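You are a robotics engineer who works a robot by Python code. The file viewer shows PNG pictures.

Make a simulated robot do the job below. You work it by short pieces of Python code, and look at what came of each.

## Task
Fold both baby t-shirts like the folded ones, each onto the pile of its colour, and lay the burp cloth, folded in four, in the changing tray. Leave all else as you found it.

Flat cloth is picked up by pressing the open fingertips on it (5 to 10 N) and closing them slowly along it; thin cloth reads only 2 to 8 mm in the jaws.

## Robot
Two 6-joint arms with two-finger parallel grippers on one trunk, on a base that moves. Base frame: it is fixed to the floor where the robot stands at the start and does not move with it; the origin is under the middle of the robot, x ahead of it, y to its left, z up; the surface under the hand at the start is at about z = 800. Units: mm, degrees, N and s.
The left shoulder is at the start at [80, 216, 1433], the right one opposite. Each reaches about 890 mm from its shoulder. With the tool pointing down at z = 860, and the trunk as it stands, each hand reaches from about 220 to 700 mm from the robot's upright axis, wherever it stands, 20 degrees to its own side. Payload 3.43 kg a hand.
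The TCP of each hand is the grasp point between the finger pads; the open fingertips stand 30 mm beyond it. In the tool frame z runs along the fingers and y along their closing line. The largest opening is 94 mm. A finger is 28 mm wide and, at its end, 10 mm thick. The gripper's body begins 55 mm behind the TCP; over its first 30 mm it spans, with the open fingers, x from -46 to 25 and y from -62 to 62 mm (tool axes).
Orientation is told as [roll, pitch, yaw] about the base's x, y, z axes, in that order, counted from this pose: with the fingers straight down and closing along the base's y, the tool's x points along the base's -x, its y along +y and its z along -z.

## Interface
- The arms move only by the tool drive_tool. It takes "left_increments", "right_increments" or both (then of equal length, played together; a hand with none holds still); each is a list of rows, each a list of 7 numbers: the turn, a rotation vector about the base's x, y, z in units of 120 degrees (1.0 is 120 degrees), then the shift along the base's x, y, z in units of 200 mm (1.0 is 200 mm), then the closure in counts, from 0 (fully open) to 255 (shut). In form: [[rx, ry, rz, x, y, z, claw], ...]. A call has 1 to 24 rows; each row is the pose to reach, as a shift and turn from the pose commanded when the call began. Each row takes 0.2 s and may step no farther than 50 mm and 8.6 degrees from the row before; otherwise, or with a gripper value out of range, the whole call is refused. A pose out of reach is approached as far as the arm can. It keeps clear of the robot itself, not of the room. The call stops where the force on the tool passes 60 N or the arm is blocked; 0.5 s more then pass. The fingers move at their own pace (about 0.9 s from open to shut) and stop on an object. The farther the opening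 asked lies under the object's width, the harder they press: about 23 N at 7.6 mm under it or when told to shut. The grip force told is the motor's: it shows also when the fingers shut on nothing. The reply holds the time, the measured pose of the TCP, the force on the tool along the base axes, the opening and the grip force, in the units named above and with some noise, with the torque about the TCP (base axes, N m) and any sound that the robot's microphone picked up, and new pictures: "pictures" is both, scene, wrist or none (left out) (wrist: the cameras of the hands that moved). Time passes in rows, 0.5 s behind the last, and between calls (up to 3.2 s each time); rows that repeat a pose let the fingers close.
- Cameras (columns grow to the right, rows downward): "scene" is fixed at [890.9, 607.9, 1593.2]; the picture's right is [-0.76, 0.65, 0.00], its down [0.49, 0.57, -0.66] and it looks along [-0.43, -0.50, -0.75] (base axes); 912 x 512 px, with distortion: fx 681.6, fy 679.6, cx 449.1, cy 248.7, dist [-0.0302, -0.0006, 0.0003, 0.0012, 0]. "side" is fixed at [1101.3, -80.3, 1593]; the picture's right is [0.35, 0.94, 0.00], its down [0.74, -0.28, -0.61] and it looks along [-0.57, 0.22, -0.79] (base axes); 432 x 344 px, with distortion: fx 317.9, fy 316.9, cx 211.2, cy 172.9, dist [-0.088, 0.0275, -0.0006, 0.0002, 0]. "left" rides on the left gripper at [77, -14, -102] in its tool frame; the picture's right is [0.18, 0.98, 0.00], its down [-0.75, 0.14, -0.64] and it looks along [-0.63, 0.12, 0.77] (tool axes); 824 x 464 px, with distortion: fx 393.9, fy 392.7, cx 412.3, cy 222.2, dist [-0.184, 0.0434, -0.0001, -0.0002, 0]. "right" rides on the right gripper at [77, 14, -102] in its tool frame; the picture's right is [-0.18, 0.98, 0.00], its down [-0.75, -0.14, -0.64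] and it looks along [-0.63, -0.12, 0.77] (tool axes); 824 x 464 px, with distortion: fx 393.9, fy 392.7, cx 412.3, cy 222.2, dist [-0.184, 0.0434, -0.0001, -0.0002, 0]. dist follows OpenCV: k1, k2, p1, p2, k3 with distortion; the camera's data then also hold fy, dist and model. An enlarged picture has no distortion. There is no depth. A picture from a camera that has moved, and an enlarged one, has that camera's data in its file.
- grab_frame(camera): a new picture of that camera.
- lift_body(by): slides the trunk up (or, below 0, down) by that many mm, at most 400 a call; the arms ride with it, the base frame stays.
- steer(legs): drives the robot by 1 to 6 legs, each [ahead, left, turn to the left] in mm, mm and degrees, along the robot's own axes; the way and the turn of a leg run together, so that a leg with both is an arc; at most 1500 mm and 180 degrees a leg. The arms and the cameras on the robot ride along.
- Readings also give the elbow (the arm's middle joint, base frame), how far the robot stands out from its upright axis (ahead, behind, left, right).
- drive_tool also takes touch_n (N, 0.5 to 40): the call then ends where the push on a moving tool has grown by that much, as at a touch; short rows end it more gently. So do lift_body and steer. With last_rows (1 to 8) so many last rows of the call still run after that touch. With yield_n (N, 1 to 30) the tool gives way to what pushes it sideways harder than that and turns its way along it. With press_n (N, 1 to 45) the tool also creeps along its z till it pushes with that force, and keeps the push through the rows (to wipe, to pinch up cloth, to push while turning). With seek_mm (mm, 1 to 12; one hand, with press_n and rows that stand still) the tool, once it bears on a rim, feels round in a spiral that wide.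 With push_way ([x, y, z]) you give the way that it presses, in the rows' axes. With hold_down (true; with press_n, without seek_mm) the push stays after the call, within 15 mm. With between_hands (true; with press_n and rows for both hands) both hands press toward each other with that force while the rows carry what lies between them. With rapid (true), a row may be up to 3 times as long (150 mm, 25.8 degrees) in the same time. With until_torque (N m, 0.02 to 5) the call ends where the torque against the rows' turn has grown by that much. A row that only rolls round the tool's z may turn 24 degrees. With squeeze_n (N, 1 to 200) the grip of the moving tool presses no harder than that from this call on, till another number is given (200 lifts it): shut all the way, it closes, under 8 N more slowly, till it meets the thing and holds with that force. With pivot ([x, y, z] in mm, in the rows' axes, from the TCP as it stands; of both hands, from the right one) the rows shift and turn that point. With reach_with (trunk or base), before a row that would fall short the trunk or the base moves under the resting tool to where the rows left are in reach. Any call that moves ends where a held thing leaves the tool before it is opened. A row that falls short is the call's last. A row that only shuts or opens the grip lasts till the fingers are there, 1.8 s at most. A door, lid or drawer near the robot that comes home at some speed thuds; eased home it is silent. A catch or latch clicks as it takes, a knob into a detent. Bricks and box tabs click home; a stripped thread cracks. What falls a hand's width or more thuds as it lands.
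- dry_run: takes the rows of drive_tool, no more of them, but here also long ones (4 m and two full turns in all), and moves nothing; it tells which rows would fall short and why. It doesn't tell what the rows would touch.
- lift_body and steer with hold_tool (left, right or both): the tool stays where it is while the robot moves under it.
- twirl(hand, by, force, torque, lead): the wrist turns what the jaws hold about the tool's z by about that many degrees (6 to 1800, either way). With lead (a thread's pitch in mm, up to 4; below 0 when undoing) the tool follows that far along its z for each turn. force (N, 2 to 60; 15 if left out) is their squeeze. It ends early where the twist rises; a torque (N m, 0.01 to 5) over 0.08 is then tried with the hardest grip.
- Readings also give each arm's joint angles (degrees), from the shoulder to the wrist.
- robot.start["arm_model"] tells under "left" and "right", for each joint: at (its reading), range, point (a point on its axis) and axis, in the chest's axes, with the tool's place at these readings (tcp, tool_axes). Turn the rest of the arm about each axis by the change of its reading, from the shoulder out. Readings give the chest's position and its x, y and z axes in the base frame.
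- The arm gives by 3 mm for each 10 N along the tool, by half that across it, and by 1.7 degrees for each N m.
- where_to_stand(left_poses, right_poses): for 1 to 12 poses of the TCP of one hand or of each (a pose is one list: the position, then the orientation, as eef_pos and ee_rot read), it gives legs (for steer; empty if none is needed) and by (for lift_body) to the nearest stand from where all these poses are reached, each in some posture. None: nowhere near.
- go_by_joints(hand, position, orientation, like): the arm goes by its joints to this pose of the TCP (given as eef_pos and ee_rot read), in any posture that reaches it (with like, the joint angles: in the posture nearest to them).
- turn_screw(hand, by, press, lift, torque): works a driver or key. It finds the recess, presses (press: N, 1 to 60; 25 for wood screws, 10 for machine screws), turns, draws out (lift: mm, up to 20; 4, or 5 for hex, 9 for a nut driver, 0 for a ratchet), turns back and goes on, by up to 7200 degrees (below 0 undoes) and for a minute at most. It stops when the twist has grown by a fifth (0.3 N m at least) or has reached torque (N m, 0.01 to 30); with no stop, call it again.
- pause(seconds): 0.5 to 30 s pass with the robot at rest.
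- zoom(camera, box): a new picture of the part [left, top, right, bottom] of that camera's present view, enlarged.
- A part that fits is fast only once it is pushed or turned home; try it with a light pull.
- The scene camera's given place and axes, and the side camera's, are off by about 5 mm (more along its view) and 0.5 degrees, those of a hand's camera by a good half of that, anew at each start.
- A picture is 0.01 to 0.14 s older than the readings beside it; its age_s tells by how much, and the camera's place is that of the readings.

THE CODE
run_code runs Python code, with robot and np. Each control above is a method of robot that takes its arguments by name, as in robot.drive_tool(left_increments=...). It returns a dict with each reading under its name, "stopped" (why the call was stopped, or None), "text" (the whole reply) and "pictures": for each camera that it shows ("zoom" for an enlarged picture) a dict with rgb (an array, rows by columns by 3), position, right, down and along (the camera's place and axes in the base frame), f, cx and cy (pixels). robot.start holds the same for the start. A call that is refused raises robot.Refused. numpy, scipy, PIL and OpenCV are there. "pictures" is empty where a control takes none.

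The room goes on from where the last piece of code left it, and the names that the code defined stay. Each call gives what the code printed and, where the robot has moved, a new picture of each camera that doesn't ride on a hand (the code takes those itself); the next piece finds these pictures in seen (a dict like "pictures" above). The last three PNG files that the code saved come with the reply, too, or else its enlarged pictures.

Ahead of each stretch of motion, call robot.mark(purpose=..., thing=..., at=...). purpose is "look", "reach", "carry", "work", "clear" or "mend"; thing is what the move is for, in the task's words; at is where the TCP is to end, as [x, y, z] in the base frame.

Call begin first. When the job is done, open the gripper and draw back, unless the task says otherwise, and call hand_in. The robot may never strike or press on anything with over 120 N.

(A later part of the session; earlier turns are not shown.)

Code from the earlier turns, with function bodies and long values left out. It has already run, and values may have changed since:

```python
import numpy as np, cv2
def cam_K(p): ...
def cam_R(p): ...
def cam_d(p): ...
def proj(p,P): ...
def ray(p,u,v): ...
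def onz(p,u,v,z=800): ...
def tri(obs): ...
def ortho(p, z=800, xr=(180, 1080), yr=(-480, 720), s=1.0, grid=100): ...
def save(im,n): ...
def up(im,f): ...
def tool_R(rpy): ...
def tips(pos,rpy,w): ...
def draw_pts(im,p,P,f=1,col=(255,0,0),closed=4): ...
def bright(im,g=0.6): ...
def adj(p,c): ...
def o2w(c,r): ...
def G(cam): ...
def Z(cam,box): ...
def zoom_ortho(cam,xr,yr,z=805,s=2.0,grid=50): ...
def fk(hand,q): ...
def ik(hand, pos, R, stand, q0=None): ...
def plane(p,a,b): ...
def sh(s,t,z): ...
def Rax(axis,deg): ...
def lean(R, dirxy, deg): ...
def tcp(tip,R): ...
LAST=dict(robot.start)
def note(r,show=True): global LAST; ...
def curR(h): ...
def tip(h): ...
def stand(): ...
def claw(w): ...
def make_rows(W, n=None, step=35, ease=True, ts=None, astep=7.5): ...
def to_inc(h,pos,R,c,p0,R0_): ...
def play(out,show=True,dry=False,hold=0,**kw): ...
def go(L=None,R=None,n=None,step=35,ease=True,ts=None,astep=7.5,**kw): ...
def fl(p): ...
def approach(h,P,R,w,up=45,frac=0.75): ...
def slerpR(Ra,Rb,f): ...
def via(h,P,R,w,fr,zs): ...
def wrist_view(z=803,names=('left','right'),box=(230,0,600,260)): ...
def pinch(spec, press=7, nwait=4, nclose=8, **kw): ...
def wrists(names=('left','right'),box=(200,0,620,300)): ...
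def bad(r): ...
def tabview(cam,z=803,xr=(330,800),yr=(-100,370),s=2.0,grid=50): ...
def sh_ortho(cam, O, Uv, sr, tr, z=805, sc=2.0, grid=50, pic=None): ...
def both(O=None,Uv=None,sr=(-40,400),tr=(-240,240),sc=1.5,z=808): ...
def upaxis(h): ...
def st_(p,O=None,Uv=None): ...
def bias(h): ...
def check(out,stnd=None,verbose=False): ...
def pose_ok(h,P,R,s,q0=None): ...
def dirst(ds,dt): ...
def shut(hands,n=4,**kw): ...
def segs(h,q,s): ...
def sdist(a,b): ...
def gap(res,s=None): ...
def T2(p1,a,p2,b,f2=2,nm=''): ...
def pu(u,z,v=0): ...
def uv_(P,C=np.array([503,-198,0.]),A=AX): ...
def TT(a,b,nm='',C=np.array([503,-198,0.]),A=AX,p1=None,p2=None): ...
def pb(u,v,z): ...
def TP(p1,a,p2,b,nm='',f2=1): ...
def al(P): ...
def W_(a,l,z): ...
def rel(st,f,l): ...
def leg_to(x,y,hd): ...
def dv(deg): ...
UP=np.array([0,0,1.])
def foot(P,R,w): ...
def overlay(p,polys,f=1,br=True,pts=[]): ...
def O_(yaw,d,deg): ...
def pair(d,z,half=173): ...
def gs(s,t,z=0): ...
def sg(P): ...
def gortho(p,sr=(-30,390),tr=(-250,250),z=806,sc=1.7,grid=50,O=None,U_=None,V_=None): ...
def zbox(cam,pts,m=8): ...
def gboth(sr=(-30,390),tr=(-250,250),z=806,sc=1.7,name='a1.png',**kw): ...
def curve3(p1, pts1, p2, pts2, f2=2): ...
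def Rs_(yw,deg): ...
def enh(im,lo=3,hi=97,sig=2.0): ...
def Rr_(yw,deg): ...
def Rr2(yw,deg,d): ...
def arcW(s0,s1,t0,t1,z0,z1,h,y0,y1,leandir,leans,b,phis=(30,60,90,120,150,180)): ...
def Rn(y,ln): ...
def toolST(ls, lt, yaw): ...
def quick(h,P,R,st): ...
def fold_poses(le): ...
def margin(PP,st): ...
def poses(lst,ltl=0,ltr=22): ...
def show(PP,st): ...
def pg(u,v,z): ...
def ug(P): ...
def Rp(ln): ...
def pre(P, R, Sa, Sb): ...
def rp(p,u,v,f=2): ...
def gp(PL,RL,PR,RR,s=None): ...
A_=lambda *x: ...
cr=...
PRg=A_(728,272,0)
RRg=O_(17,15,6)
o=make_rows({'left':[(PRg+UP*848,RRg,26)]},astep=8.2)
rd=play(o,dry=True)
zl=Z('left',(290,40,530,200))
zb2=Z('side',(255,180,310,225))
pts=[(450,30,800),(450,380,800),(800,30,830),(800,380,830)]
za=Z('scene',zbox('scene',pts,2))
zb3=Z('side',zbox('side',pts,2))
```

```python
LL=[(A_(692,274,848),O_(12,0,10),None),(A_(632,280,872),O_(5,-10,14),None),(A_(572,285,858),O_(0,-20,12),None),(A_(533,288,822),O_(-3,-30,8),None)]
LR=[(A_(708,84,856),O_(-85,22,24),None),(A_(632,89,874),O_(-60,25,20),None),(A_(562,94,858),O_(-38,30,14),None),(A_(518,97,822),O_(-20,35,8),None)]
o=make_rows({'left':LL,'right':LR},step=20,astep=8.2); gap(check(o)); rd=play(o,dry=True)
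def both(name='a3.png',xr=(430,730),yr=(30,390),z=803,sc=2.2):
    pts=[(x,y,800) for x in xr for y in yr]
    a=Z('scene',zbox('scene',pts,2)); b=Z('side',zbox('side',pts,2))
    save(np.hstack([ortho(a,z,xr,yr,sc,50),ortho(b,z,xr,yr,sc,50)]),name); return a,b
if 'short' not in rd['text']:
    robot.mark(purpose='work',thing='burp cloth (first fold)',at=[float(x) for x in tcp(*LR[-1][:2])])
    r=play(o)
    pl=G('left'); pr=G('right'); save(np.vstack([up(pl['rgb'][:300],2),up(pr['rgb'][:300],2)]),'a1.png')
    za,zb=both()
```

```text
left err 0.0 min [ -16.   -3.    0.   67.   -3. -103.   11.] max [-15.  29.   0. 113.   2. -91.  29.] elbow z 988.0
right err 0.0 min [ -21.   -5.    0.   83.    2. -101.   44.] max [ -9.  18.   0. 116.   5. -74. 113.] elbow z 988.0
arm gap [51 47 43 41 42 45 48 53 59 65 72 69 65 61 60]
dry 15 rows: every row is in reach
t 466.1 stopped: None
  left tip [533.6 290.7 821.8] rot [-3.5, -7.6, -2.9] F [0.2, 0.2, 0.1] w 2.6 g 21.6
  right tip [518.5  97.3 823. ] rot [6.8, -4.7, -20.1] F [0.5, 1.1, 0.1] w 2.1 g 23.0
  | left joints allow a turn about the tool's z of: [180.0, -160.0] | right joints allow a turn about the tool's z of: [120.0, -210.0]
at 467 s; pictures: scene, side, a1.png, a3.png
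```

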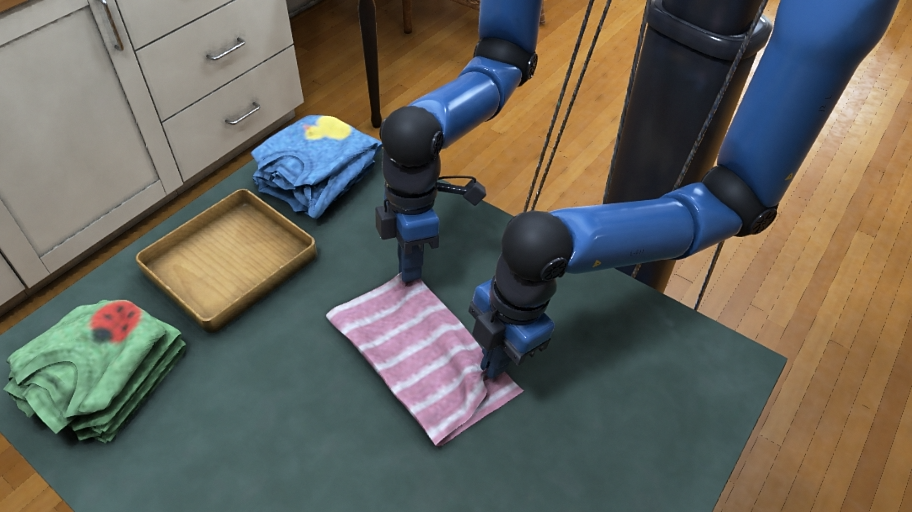

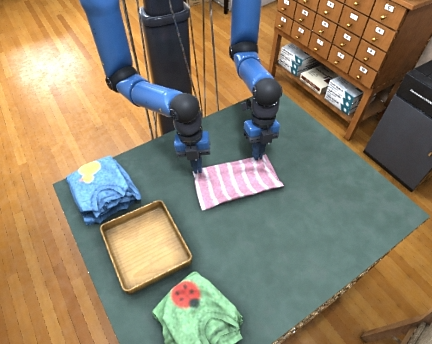

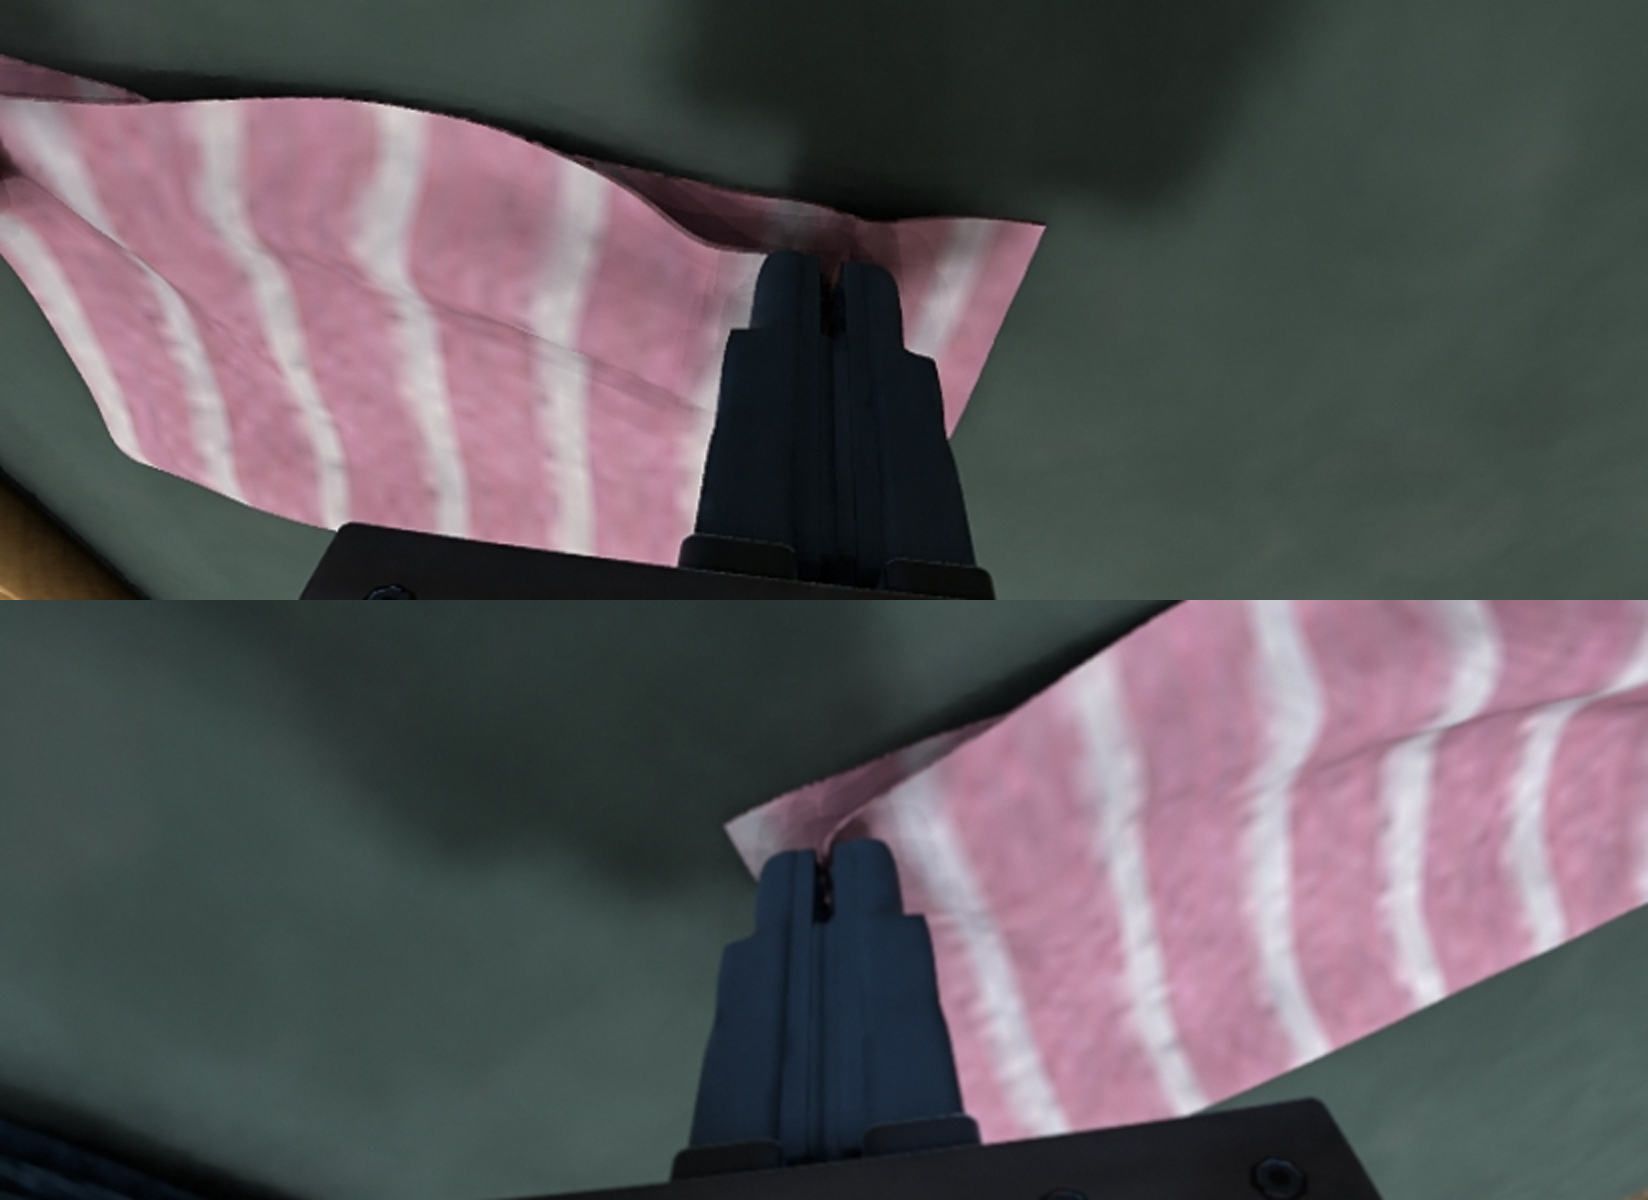

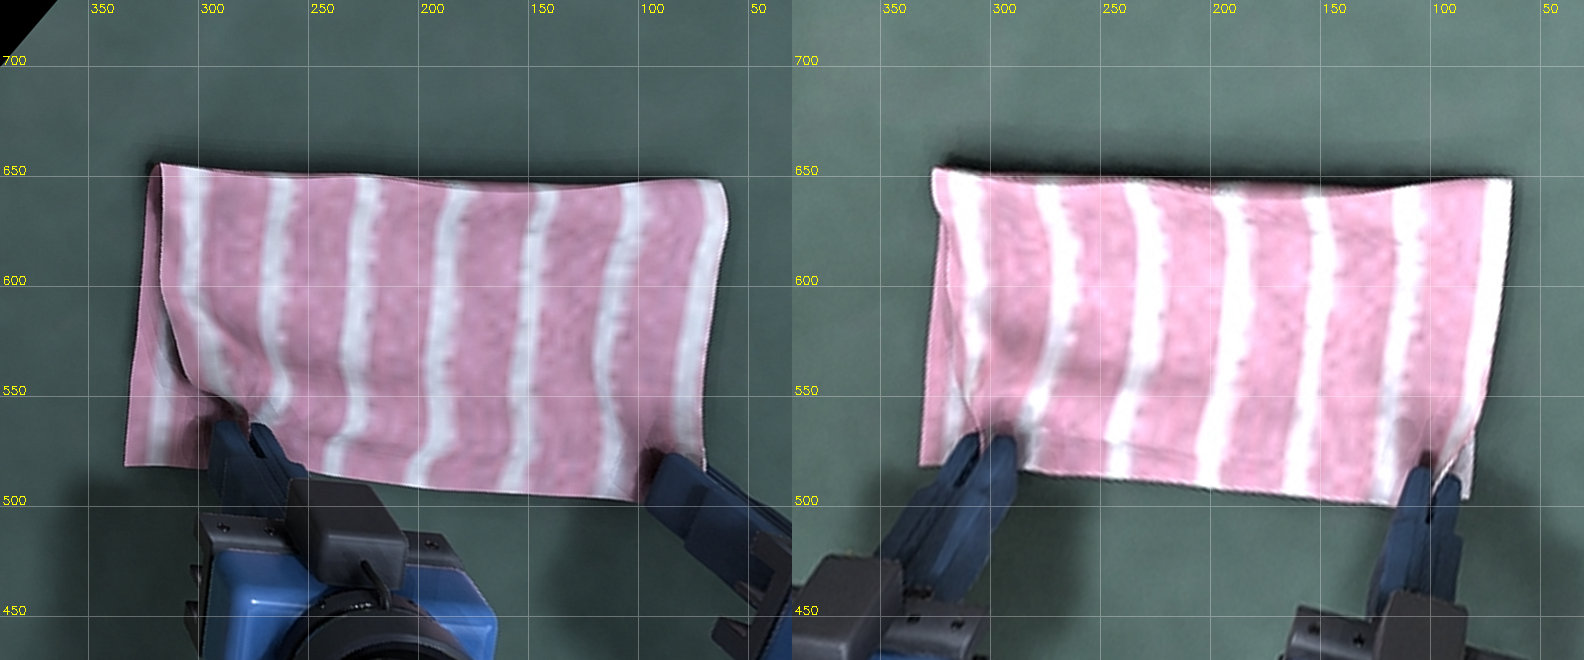

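```python
l0=tip('left'); r0=tip('right')
RLs=O_(-3,-60,5); RRs=O_(-12,50,6)
LL=[(A_(531,290,812),RLs,None),(A_(531,295,811),None,18),(A_(530,336,810),None,20),(A_(530,340,838),None,34)]
LR=[(A_(516,97,812),RRs,None),(A_(516,93,811),None,18),(A_(515,72,810),None,20),(A_(520,70,850),None,34)]
robot.mark(purpose='clear',thing='burp cloth (first fold)',at=[float(x) for x in tcp(LL[-1][0],RLs)])
o=make_rows({'left':LL,'right':LR},ts=[2,3,3,2],ease=False); gap(check(o)); r=play(o)
pl=G('left'); pr=G('right'); save(np.vstack([up(pl['rgb'][:300],2),up(pr['rgb'][:300],2)]),'a1.png')
za,zb=both()
```

```text
left err 0.0 min [ -15.   -2.    0.  108.    3. -109.    3.] max [  -6.   -1.    0.  113.    4. -102.   11.] elbow z 989.0
right err 0.0 min [ -21.   -6.    0.  111.    2. -109.   31.] max [ -16.   -4.    0.  118.    3. -101.   39.] elbow z 988.0
arm gap [ 62  61  63  66  70  88 115 132 137 139]
t 469.9 stopped: None
  left tip [529.3 338.  835.9] rot [-4.3, -2.0, -2.8] F [-0.9, 0.3, 0.1] w 33.9 g 0.0
  right tip [519.   70.  850.1] rot [5.2, -2.9, -12.2] F [0.0, -0.1, 0.0] w 34.1 g 0.1
  | left joints allow a turn about the tool's z of: [170.0, -170.0] | right joints allow a turn about the tool's z of: [140.0, -200.0]
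at 470 s; pictures: scene, side, a1.png, a3.png
```

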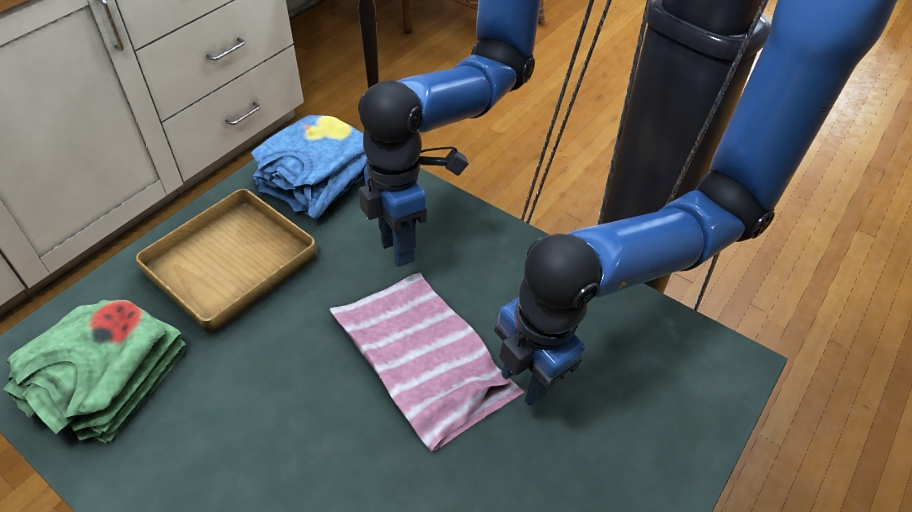

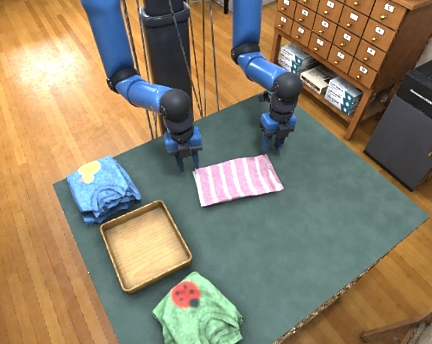

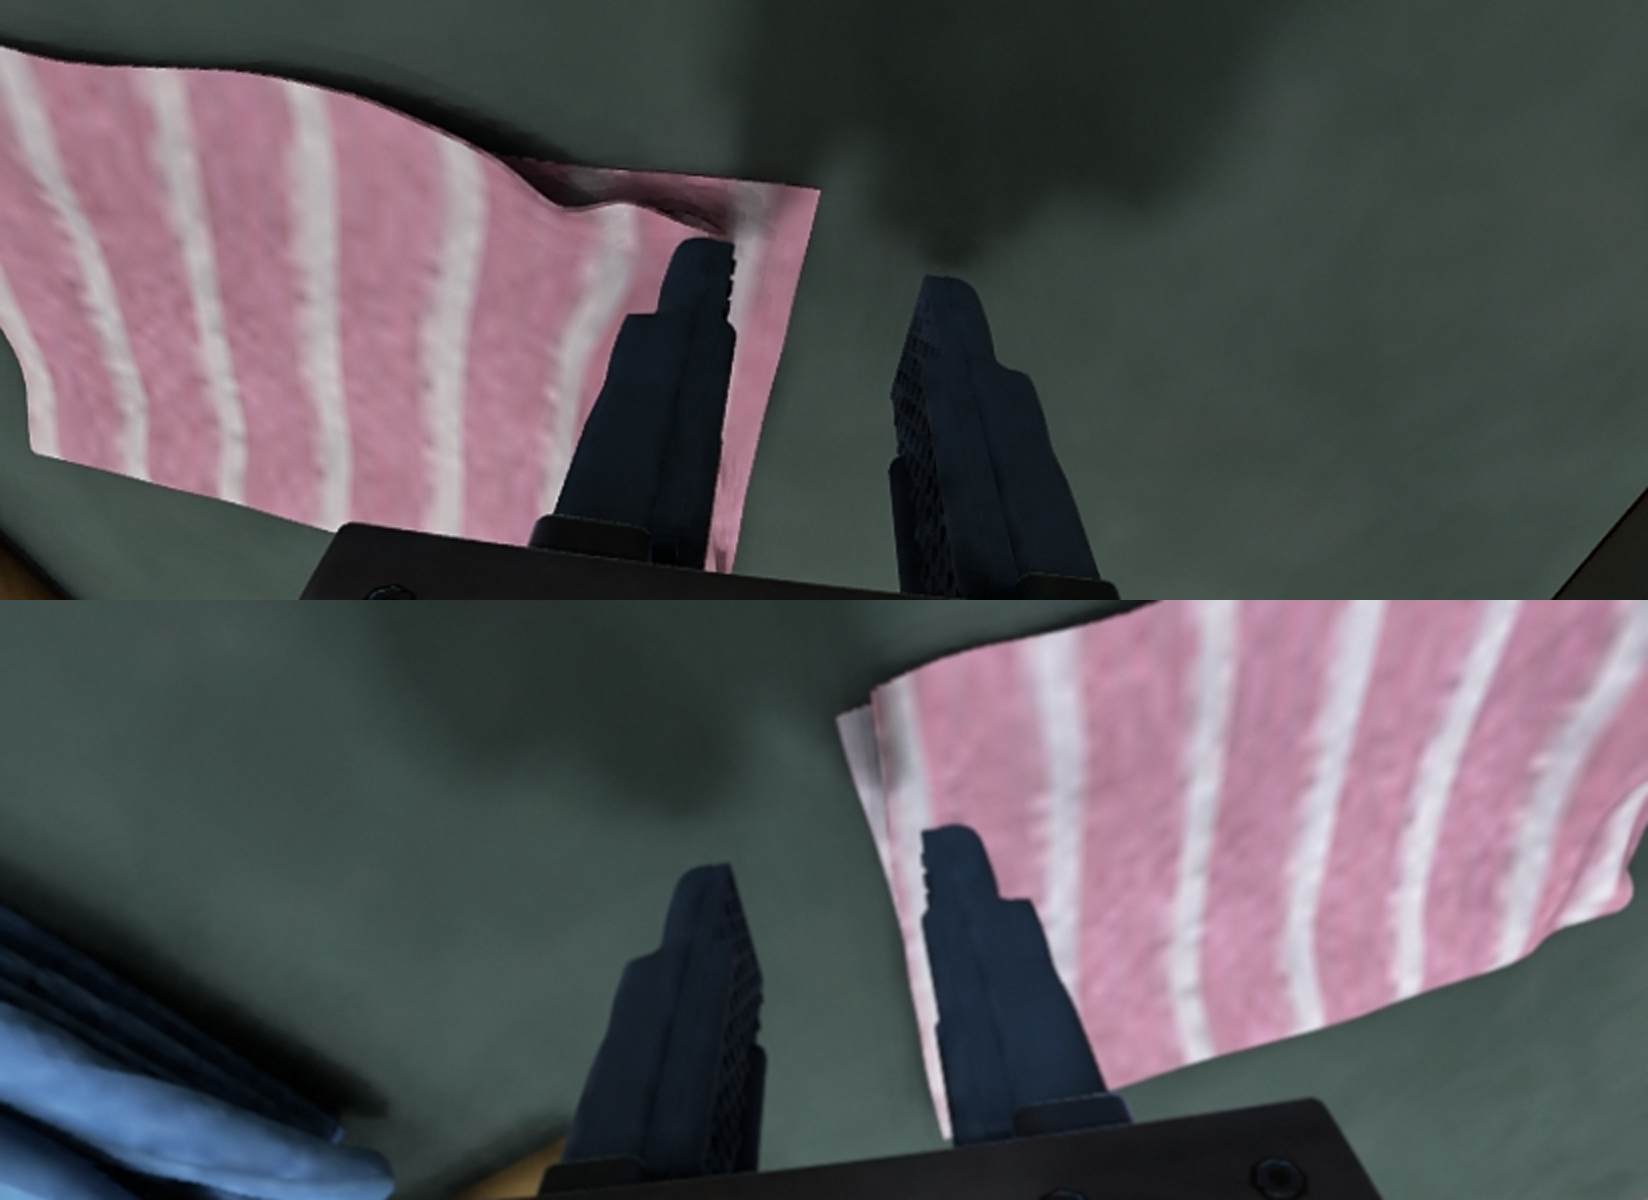

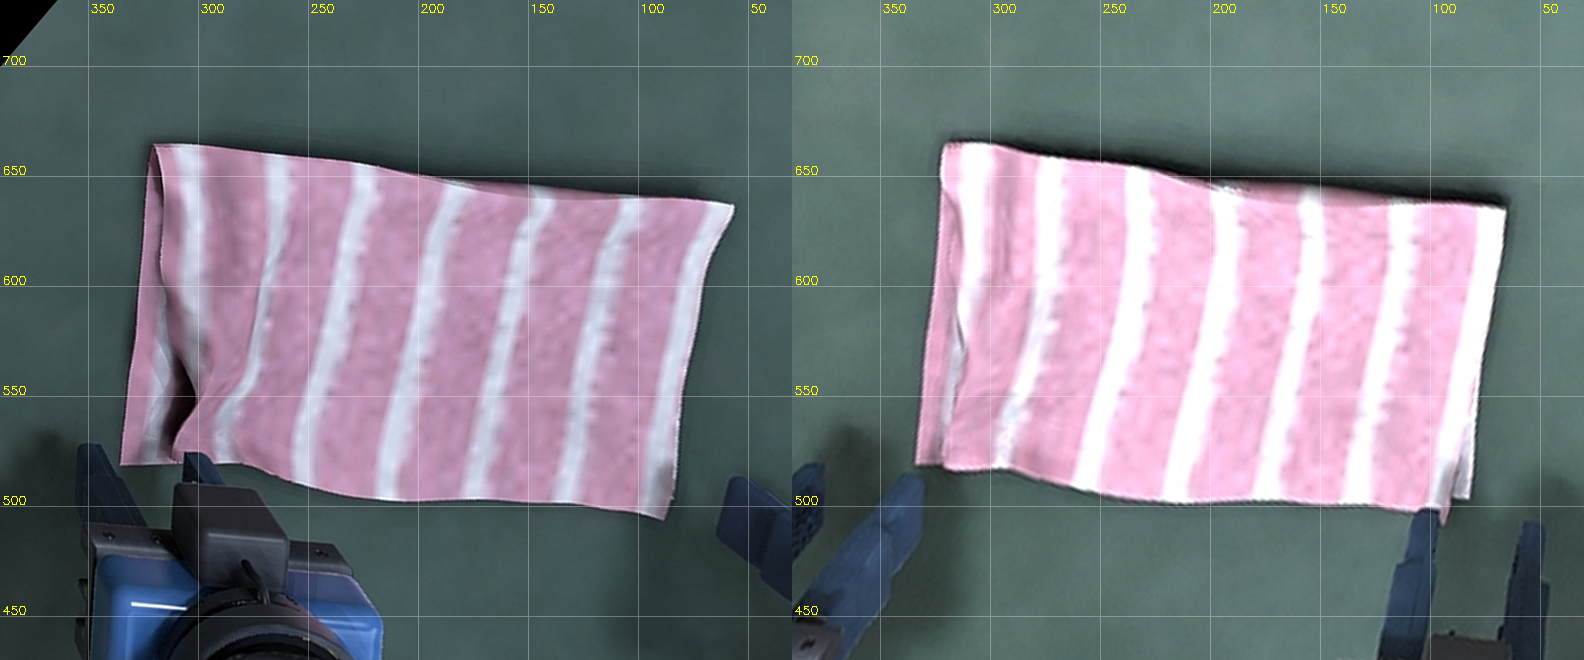

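```python
zs_=Z('scene',(320,262,440,330)); save(zs_['rgb'],'a1.png')
zd_=Z('side',(185,162,235,212)); save(up(zd_['rgb'],2),'a2.png')
TC=A_(704,-114,0); TX=dv(7.5); TY=dv(97.5)
pts=[TC+TX*u+TY*v+UP*z for u in (-120,120) for v in (-110,110) for z in (800,835)]
zt=Z('scene',zbox('scene',pts,2)); zu=Z('side',zbox('side',pts,2))
kw=dict(O=TC,U_=TX,V_=TY)
save(np.vstack([np.hstack([gortho(zt,(-130,130),(-120,120),z,2.4,**kw),gortho(zu,(-130,130),(-120,120),z,2.4,**kw)]) for z in (833,806)]),'a3.png')
```

```text
at 470 s; pictures: a1.png, a2.png, a3.png
```

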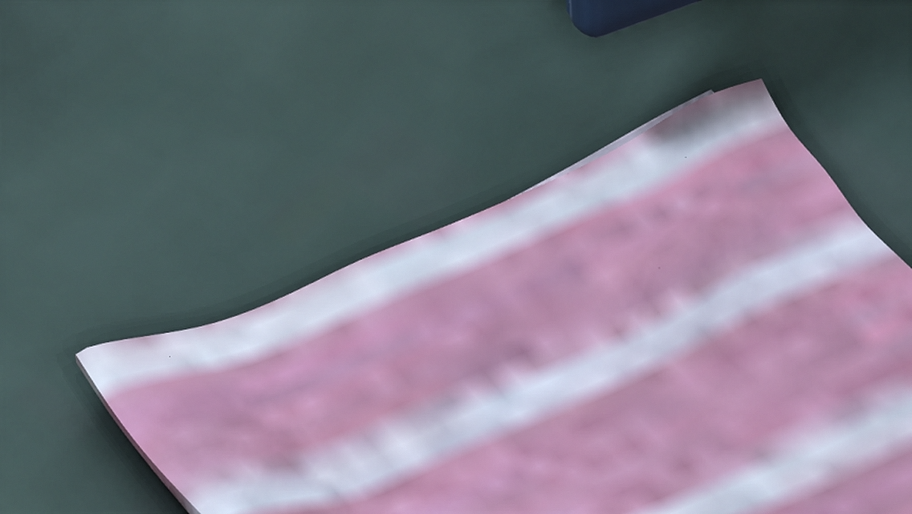

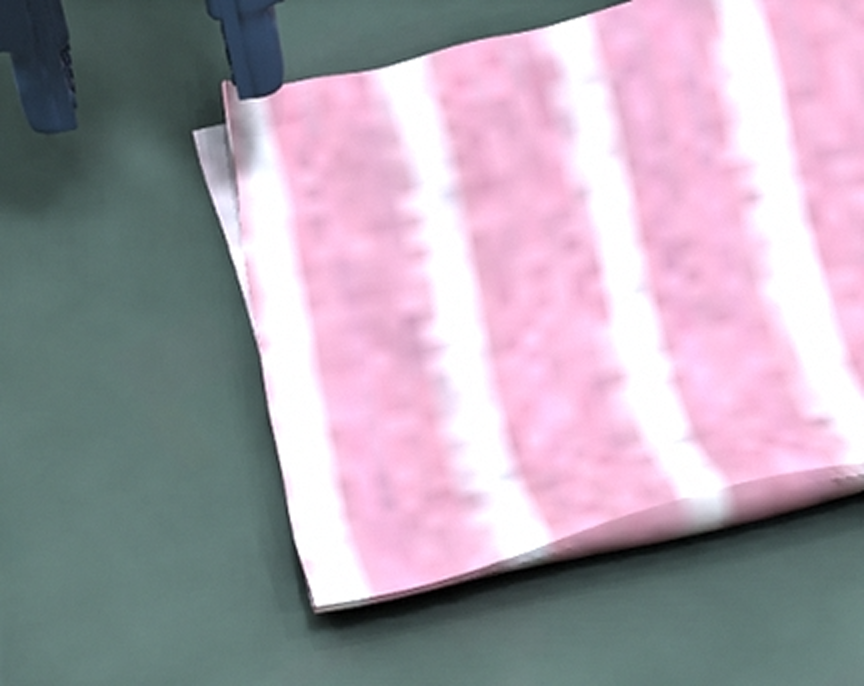

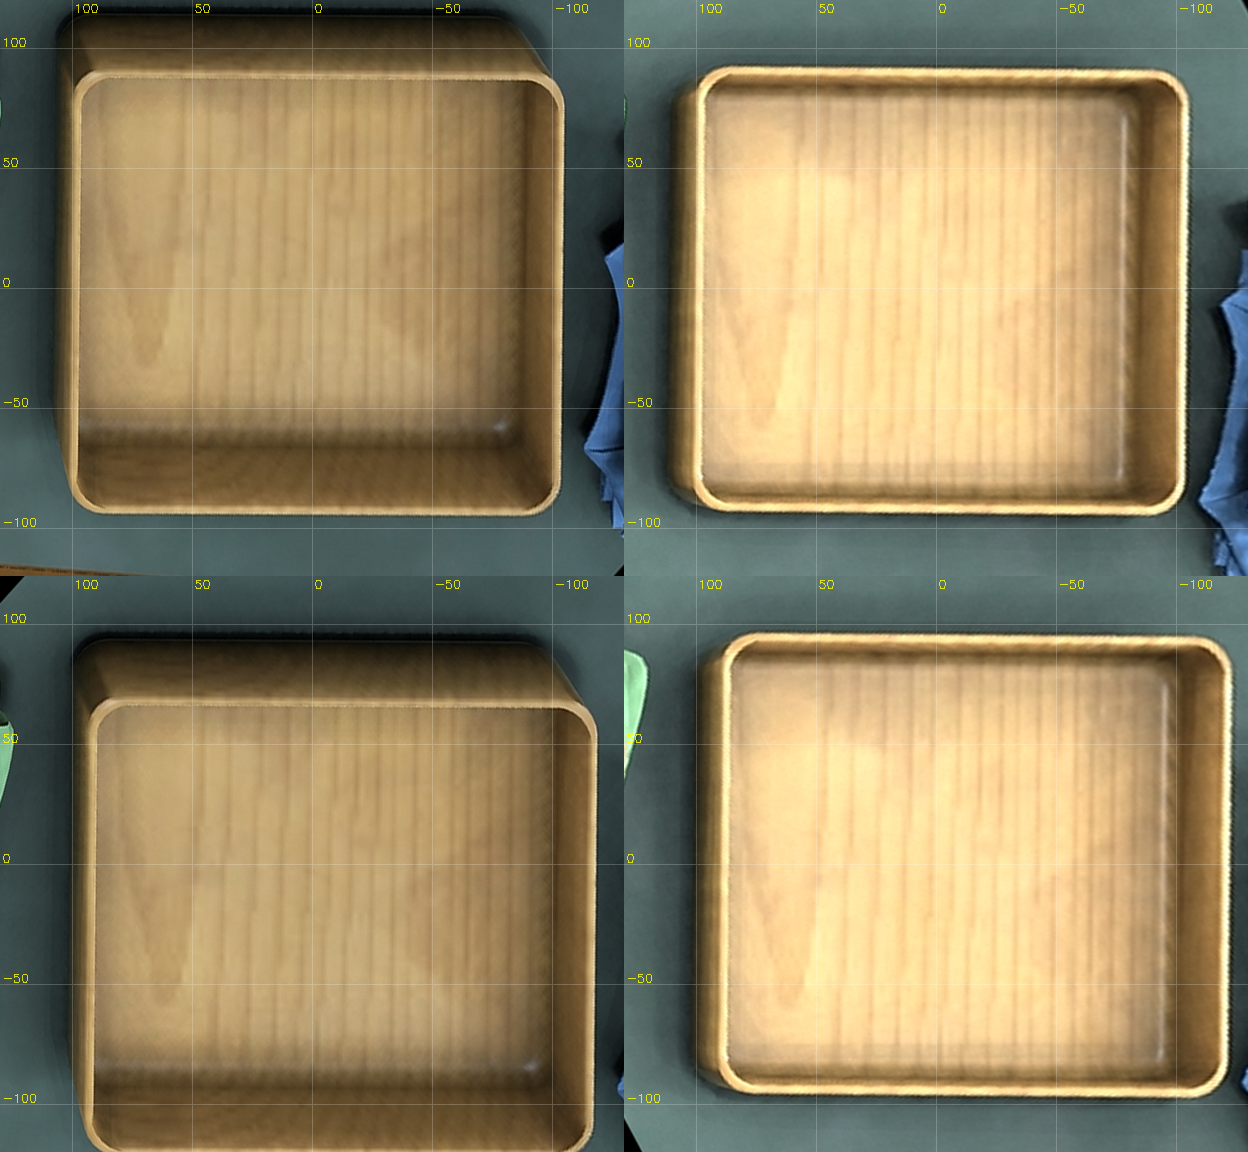

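```python
Kf=TP(zs_,(76,354),zd_,(315,610),'far (closed)',f2=2)
Kt=TP(zs_,(762,79),zd_,(226,82),'near top',f2=2)
Kb=TP(zs_,(712,91),zd_,(193,131),'near bottom',f2=2)
ed=curve3(zs_,[(200,327),(360,260),(510,200),(640,135)],zd_,[(315,610),(285,520),(265,380),(250,290),(240,200),(226,82)],f2=2); print(ed.round())
S8=(*W_(148,-78,0)[:2],-3.0,stand()[3]); print(S8)
PLp=A_(516,87,802); PRp=A_(624,69,802)
RLp=O_(-5,85,4); RRp=O_(170,80,4)
LAST_q=np.array(LAST['right_joint angles'],float)
def gp2(PL,RL,PR,RR,s,ql0=None,qr0=None):
    ql,el,_=ik('left',tcp(PL,RL),RL,s,ql0 if ql0 is not None else [0,10,0,100,0,-90,0]); qr,er,_=ik('right',tcp(PR,RR),RR,s,qr0 if qr0 is not None else [-30,10,0,100,0,-90,-130])
    M=np.array([[sdist(a,b) for b in segs('right',qr,s)] for a in segs('left',ql,s)])
    return ql.round(0),round(el,1),qr.round(0),round(er,1),round(M.min()),np.unravel_index(M.argmin(),M.shape)
print(gp2(PLp,RLp,PRp,RRp,S8))
for ll in (8,15,25):
    print(ll,gp2(PLp,lean(RLp,dv(-5)[:2],ll),PRp,RRp,S8))
print(gp2(PLp,O_(-5,-45,25),PRp,RRp,S8))
```

```text
far (closed) [640.  64. 813.] err 0.5
near top [497.  93. 809.] err 0.2
near bottom [502.  83. 800.] err 0.1
[[615.  67. 803.]
 [582.  74. 803.]
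 [551.  81. 802.]
 [523.  87. 807.]]
(np.float64(161.374), np.float64(-44.012), -3.0, 1352.2)
(array([ -17.,  -12.,    0.,  117.,   -4., -106.,   14.]), 0.0, array([ -42.,   24.,    0.,   72.,    3.,  -93., -131.]), 0.0, -14, (np.int64(1), np.int64(1)))
8 (array([-19., -17.,   0., 121.,  -6., -97.,  16.]), 0.0, array([ -42.,   24.,    0.,   72.,    3.,  -93., -131.]), 0.0, 8, (np.int64(1), np.int64(1)))
15 (array([-21., -21.,   0., 123.,  -9., -89.,  19.]), 0.0, array([ -42.,   24.,    0.,   72.,    3.,  -93., -131.]), 0.0, 27, (np.int64(1), np.int64(1)))
25 (array([-25., -27.,   0., 124., -14., -75.,  25.]), 0.0, array([ -42.,   24.,    0.,   72.,    3.,  -93., -131.]), 0.0, 55, (np.int64(1), np.int64(1)))
(array([  0., -26.,   0., 123.,  17., -79.,  -3.]), 0.0, array([ -42.,   24.,    0.,   72.,    3.,  -93., -131.]), 0.0, 64, (np.int64(3), np.int64(2)))
at 470 s; pictures: none, as the robot has not moved
```

```python
S1=stand(); S8=(*W_(125,-78,0)[:2],-3.0,S1[3]); print(S8)
RLp=O_(-8,82,5); RRp=O_(172,82,4)
PRw=A_(650,-5,880); RRw=O_(160,50,16)
print(gp2(PLp,RLp,PRw,RRw,S8)); print(gp2(PLp,O_(-8,-35,22),PRp,RRp,S8))
PLa,RLa=pre(A_(516,125,852),O_(-8,60,6),S1,S8); print(PLa)
l0=tip('left'); r0=tip('right')
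RAPID=True
o=make_rows({'left':[(l0+(PLa-l0)*0.5+UP*6,slerpR(curR('left'),RLa,0.5),36),(PLa,RLa,36)],'right':[(A_(585,35,880),O_(75,40,14),36),(PRw,RRw,36)]},step=45,astep=18)
RAPID=False
gap(check(o)); rd=play(o,dry=True)
for f in (0.25,0.5,0.75,1):
    s=tuple(np.array(S1)+(np.array(S8)-np.array(S1))*f); P,R=pre(PLa,RLa,s,S1); print(gp2(P,R,PRw,RRw,s))
```

```text
(np.float64(138.926), np.float64(-49.003), -3.0, 1352.2)
(array([ -16.,   -9.,    0.,  114.,   -5., -106.,    9.]), 0.0, array([ -31.,   18.,    0.,   94.,    6.,  -97., -130.]), 0.0, 58, (np.int64(1), np.int64(2)))
(array([ -4., -22.,   0., 122.,  10., -80.,  -1.]), 0.0, array([ -41.,   28.,    0.,   66.,    3.,  -91., -134.]), 0.0, 66, (np.int64(3), np.int64(2)))
[472.41331436 371.9338616  852.        ]
left err 0.0 min [  -9.  -10.    0.  113.   -6. -112.    2.] max [  -7.   -1.    0.  124.    4. -109.    3.] elbow z 988.0
right err 0.0 min [ -16.   -3.    0.  104.    3. -109. -157.] max [   3.   11.    0.  119.   13. -105.   24.] elbow z 988.0
arm gap [139 147 158 174 192 213 234 256 268 276 285 290]
dry 12 rows: every row is in reach
(array([  -9.,  -10.,    0.,  124.,   -6., -112.,    2.]), 0.0, array([  -6.,   11.,    0.,  104.,   11., -103., -150.]), 0.0, 232, (np.int64(3), np.int64(3)))
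(array([  -9.,  -10.,    0.,  124.,   -6., -112.,    2.]), 0.0, array([ -15.,   12.,    0.,  102.,    9., -102., -143.]), 0.0, 176, (np.int64(3), np.int64(3)))
(array([  -9.,  -10.,    0.,  124.,   -6., -112.,    2.]), 0.0, array([ -23.,   15.,    0.,   99.,    8., -100., -136.]), 0.0, 124, (np.int64(3), np.int64(3)))
(array([  -9.,  -10.,    0.,  124.,   -6., -112.,    2.]), 0.0, array([ -31.,   18.,    0.,   94.,    6.,  -97., -130.]), 0.0, 81, (np.int64(3), np.int64(3)))
at 470 s; pictures: scene, side
```

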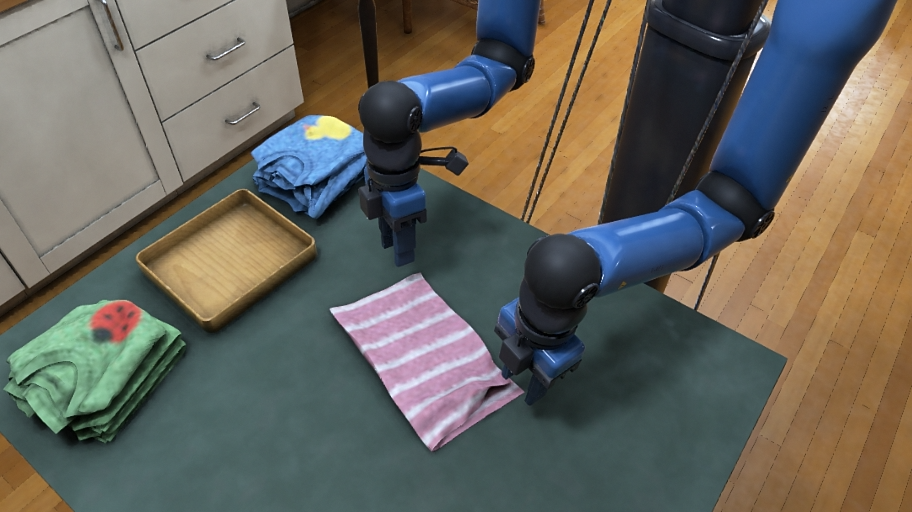

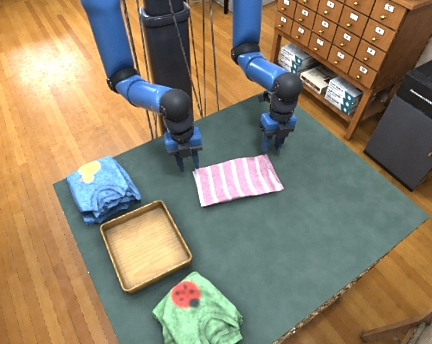

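```python
robot.mark(purpose='reach',thing='burp cloth (right end, for the second fold)',at=[float(x) for x in tcp(PRp,RRp)])
r=play(o,rapid=True)
if not bad(r):
    r=note(robot.steer(legs=[leg_to(*S8[:3])],hold_tool='right')); print(stand())
if not bad(r):
    PLh=A_(516,88,826)
    o=make_rows({'left':[(PLh+A_(0,8,14),None,None),(PLh,RLp,36)]},step=20); gap(check(o)); r=play(o)
    zl=Z('left',(290,20,530,180)); save(overlay(zl,foot(A_(516,88,802),RLp,36),f=2,br=False,pts=[Kb,Kt]),'a1.png')
```

```text
t 473.1 stopped: None
  left tip [473.7 373.2 854.6] rot [5.6, -2.4, -3.2] F [1.3, -0.1, 0.0] w 35.5 g 0.1
  right tip [652.2  -3.8 879.6] rot [-15.1, 5.3, 159.0] F [0.7, 1.1, -0.4] w 35.9 g 0.1
  | left joints allow a turn about the tool's z of: [170.0, -170.0] | right joints allow a turn about the tool's z of: [320.0, -10.0]
t 478.2 stopped: None
  left tip [517.6 124.3 854.1] rot [5.6, -2.4, -8.2] F [0.7, -0.3, 0.1] w 35.5 g 0.1
  right tip [652.   -3.2 879.7] rot [-15.2, 5.5, 159.2] F [-0.5, 0.6, 0.1] w 35.9 g 0.0
(139.2, -50.0, -2.7, 1352.6)
left err 0.0 min [ -16.   -9.    0.  117.   -6. -112.    3.] max [ -11.   -8.    0.  123.   -5. -110.    8.] elbow z 989.0
arm gap [77 73 64 60]
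t 479.4 stopped: None
  left tip [514.   88.6 826.5] rot [5.1, -0.1, -8.2] F [-0.4, 0.3, 0.7] w 35.5 g 0.0
  right tip [652.   -3.5 879.7] rot [-15.2, 5.5, 159.2] F [0.6, -0.3, 0.3] w 35.9 g 0.0
  | left joints allow a turn about the tool's z of: [180.0, -160.0]
at 479 s; pictures: scene, side, a1.png
```

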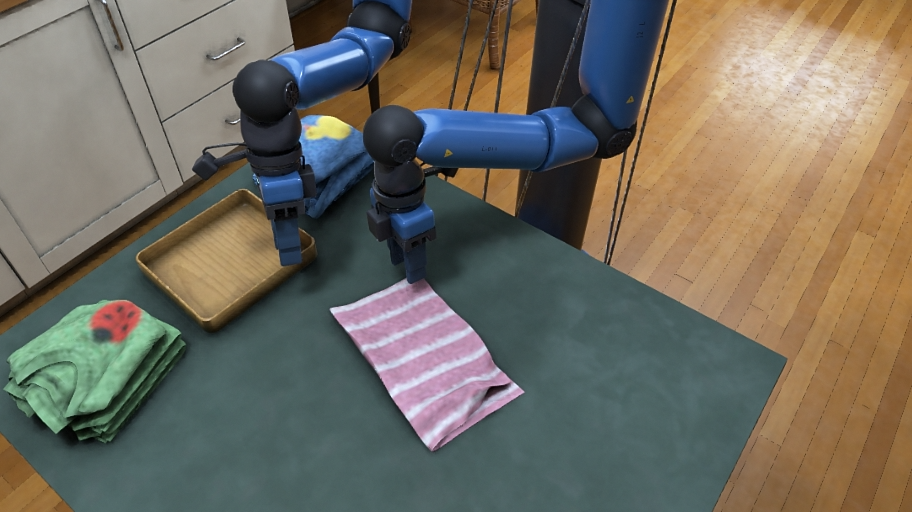

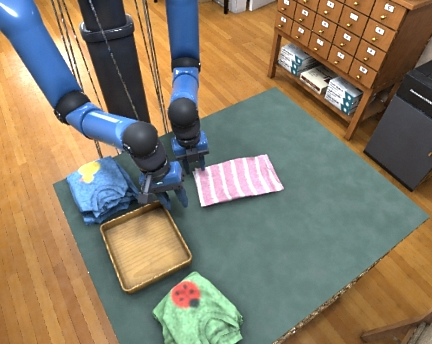

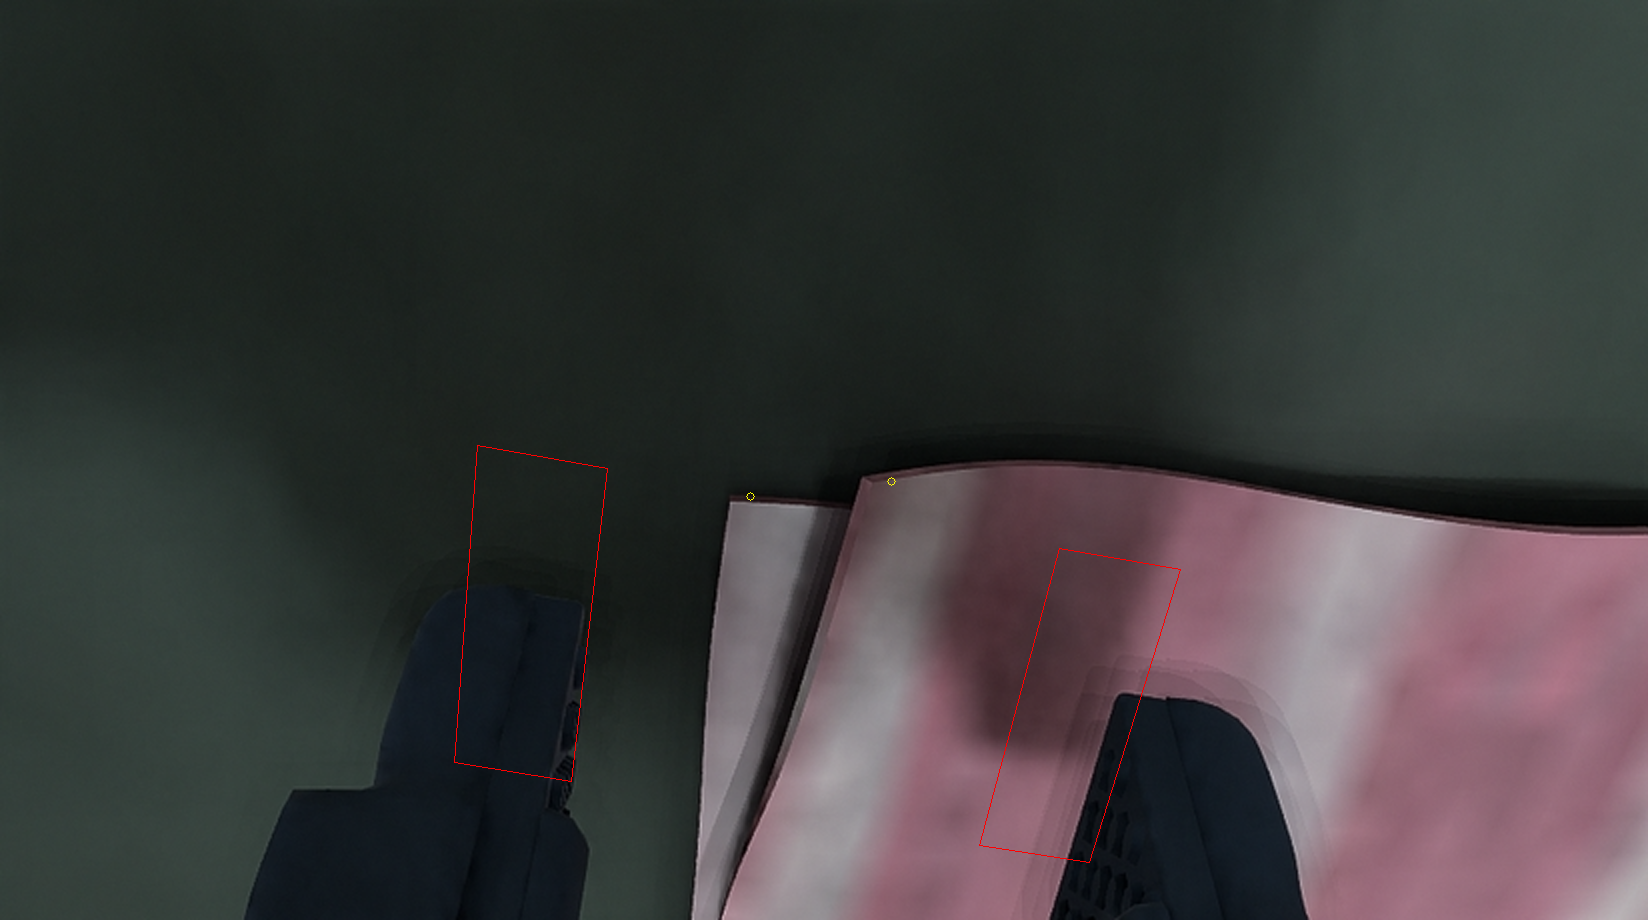

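```python
r=go(L=[(A_(516.5,88.5,812),RLp,None)],n=2)
r=pinch({'left':(UP*-7,dv(82)*14)},press=7,nwait=5,nclose=7)
zl=Z('left',(330,70,500,200)); save(up(bright(zl['rgb']),2),'a1.png')
zb=Z('side',(180,155,230,200)); save(up(zb['rgb'],2),'a2.png')
```

```text
t 480.3 stopped: None
  left tip [517.4  87.3 811. ] rot [5.1, 0.0, -7.7] F [0.8, -0.5, 0.4] w 35.5 g 0.0
  right tip [651.9  -3.6 879.8] rot [-15.2, 5.5, 159.2] F [0.9, 0.1, 0.1] w 35.9 g 0.1
  | left joints allow a turn about the tool's z of: [180.0, -160.0]
t 483.3 stopped: None
  left tip [520.  102.6 802.5] rot [4.7, 0.1, -7.5] F [-0.3, -3.0, 5.4] w 4.2 g 3.0
  right tip [651.4  -4.4 879.2] rot [-15.2, 5.5, 159.2] F [0.3, -0.2, 0.2] w 35.9 g 0.0
  | left joints allow a turn about the tool's z of: [170.0, -160.0]
at 483 s; pictures: scene, side, a1.png, a2.png
```

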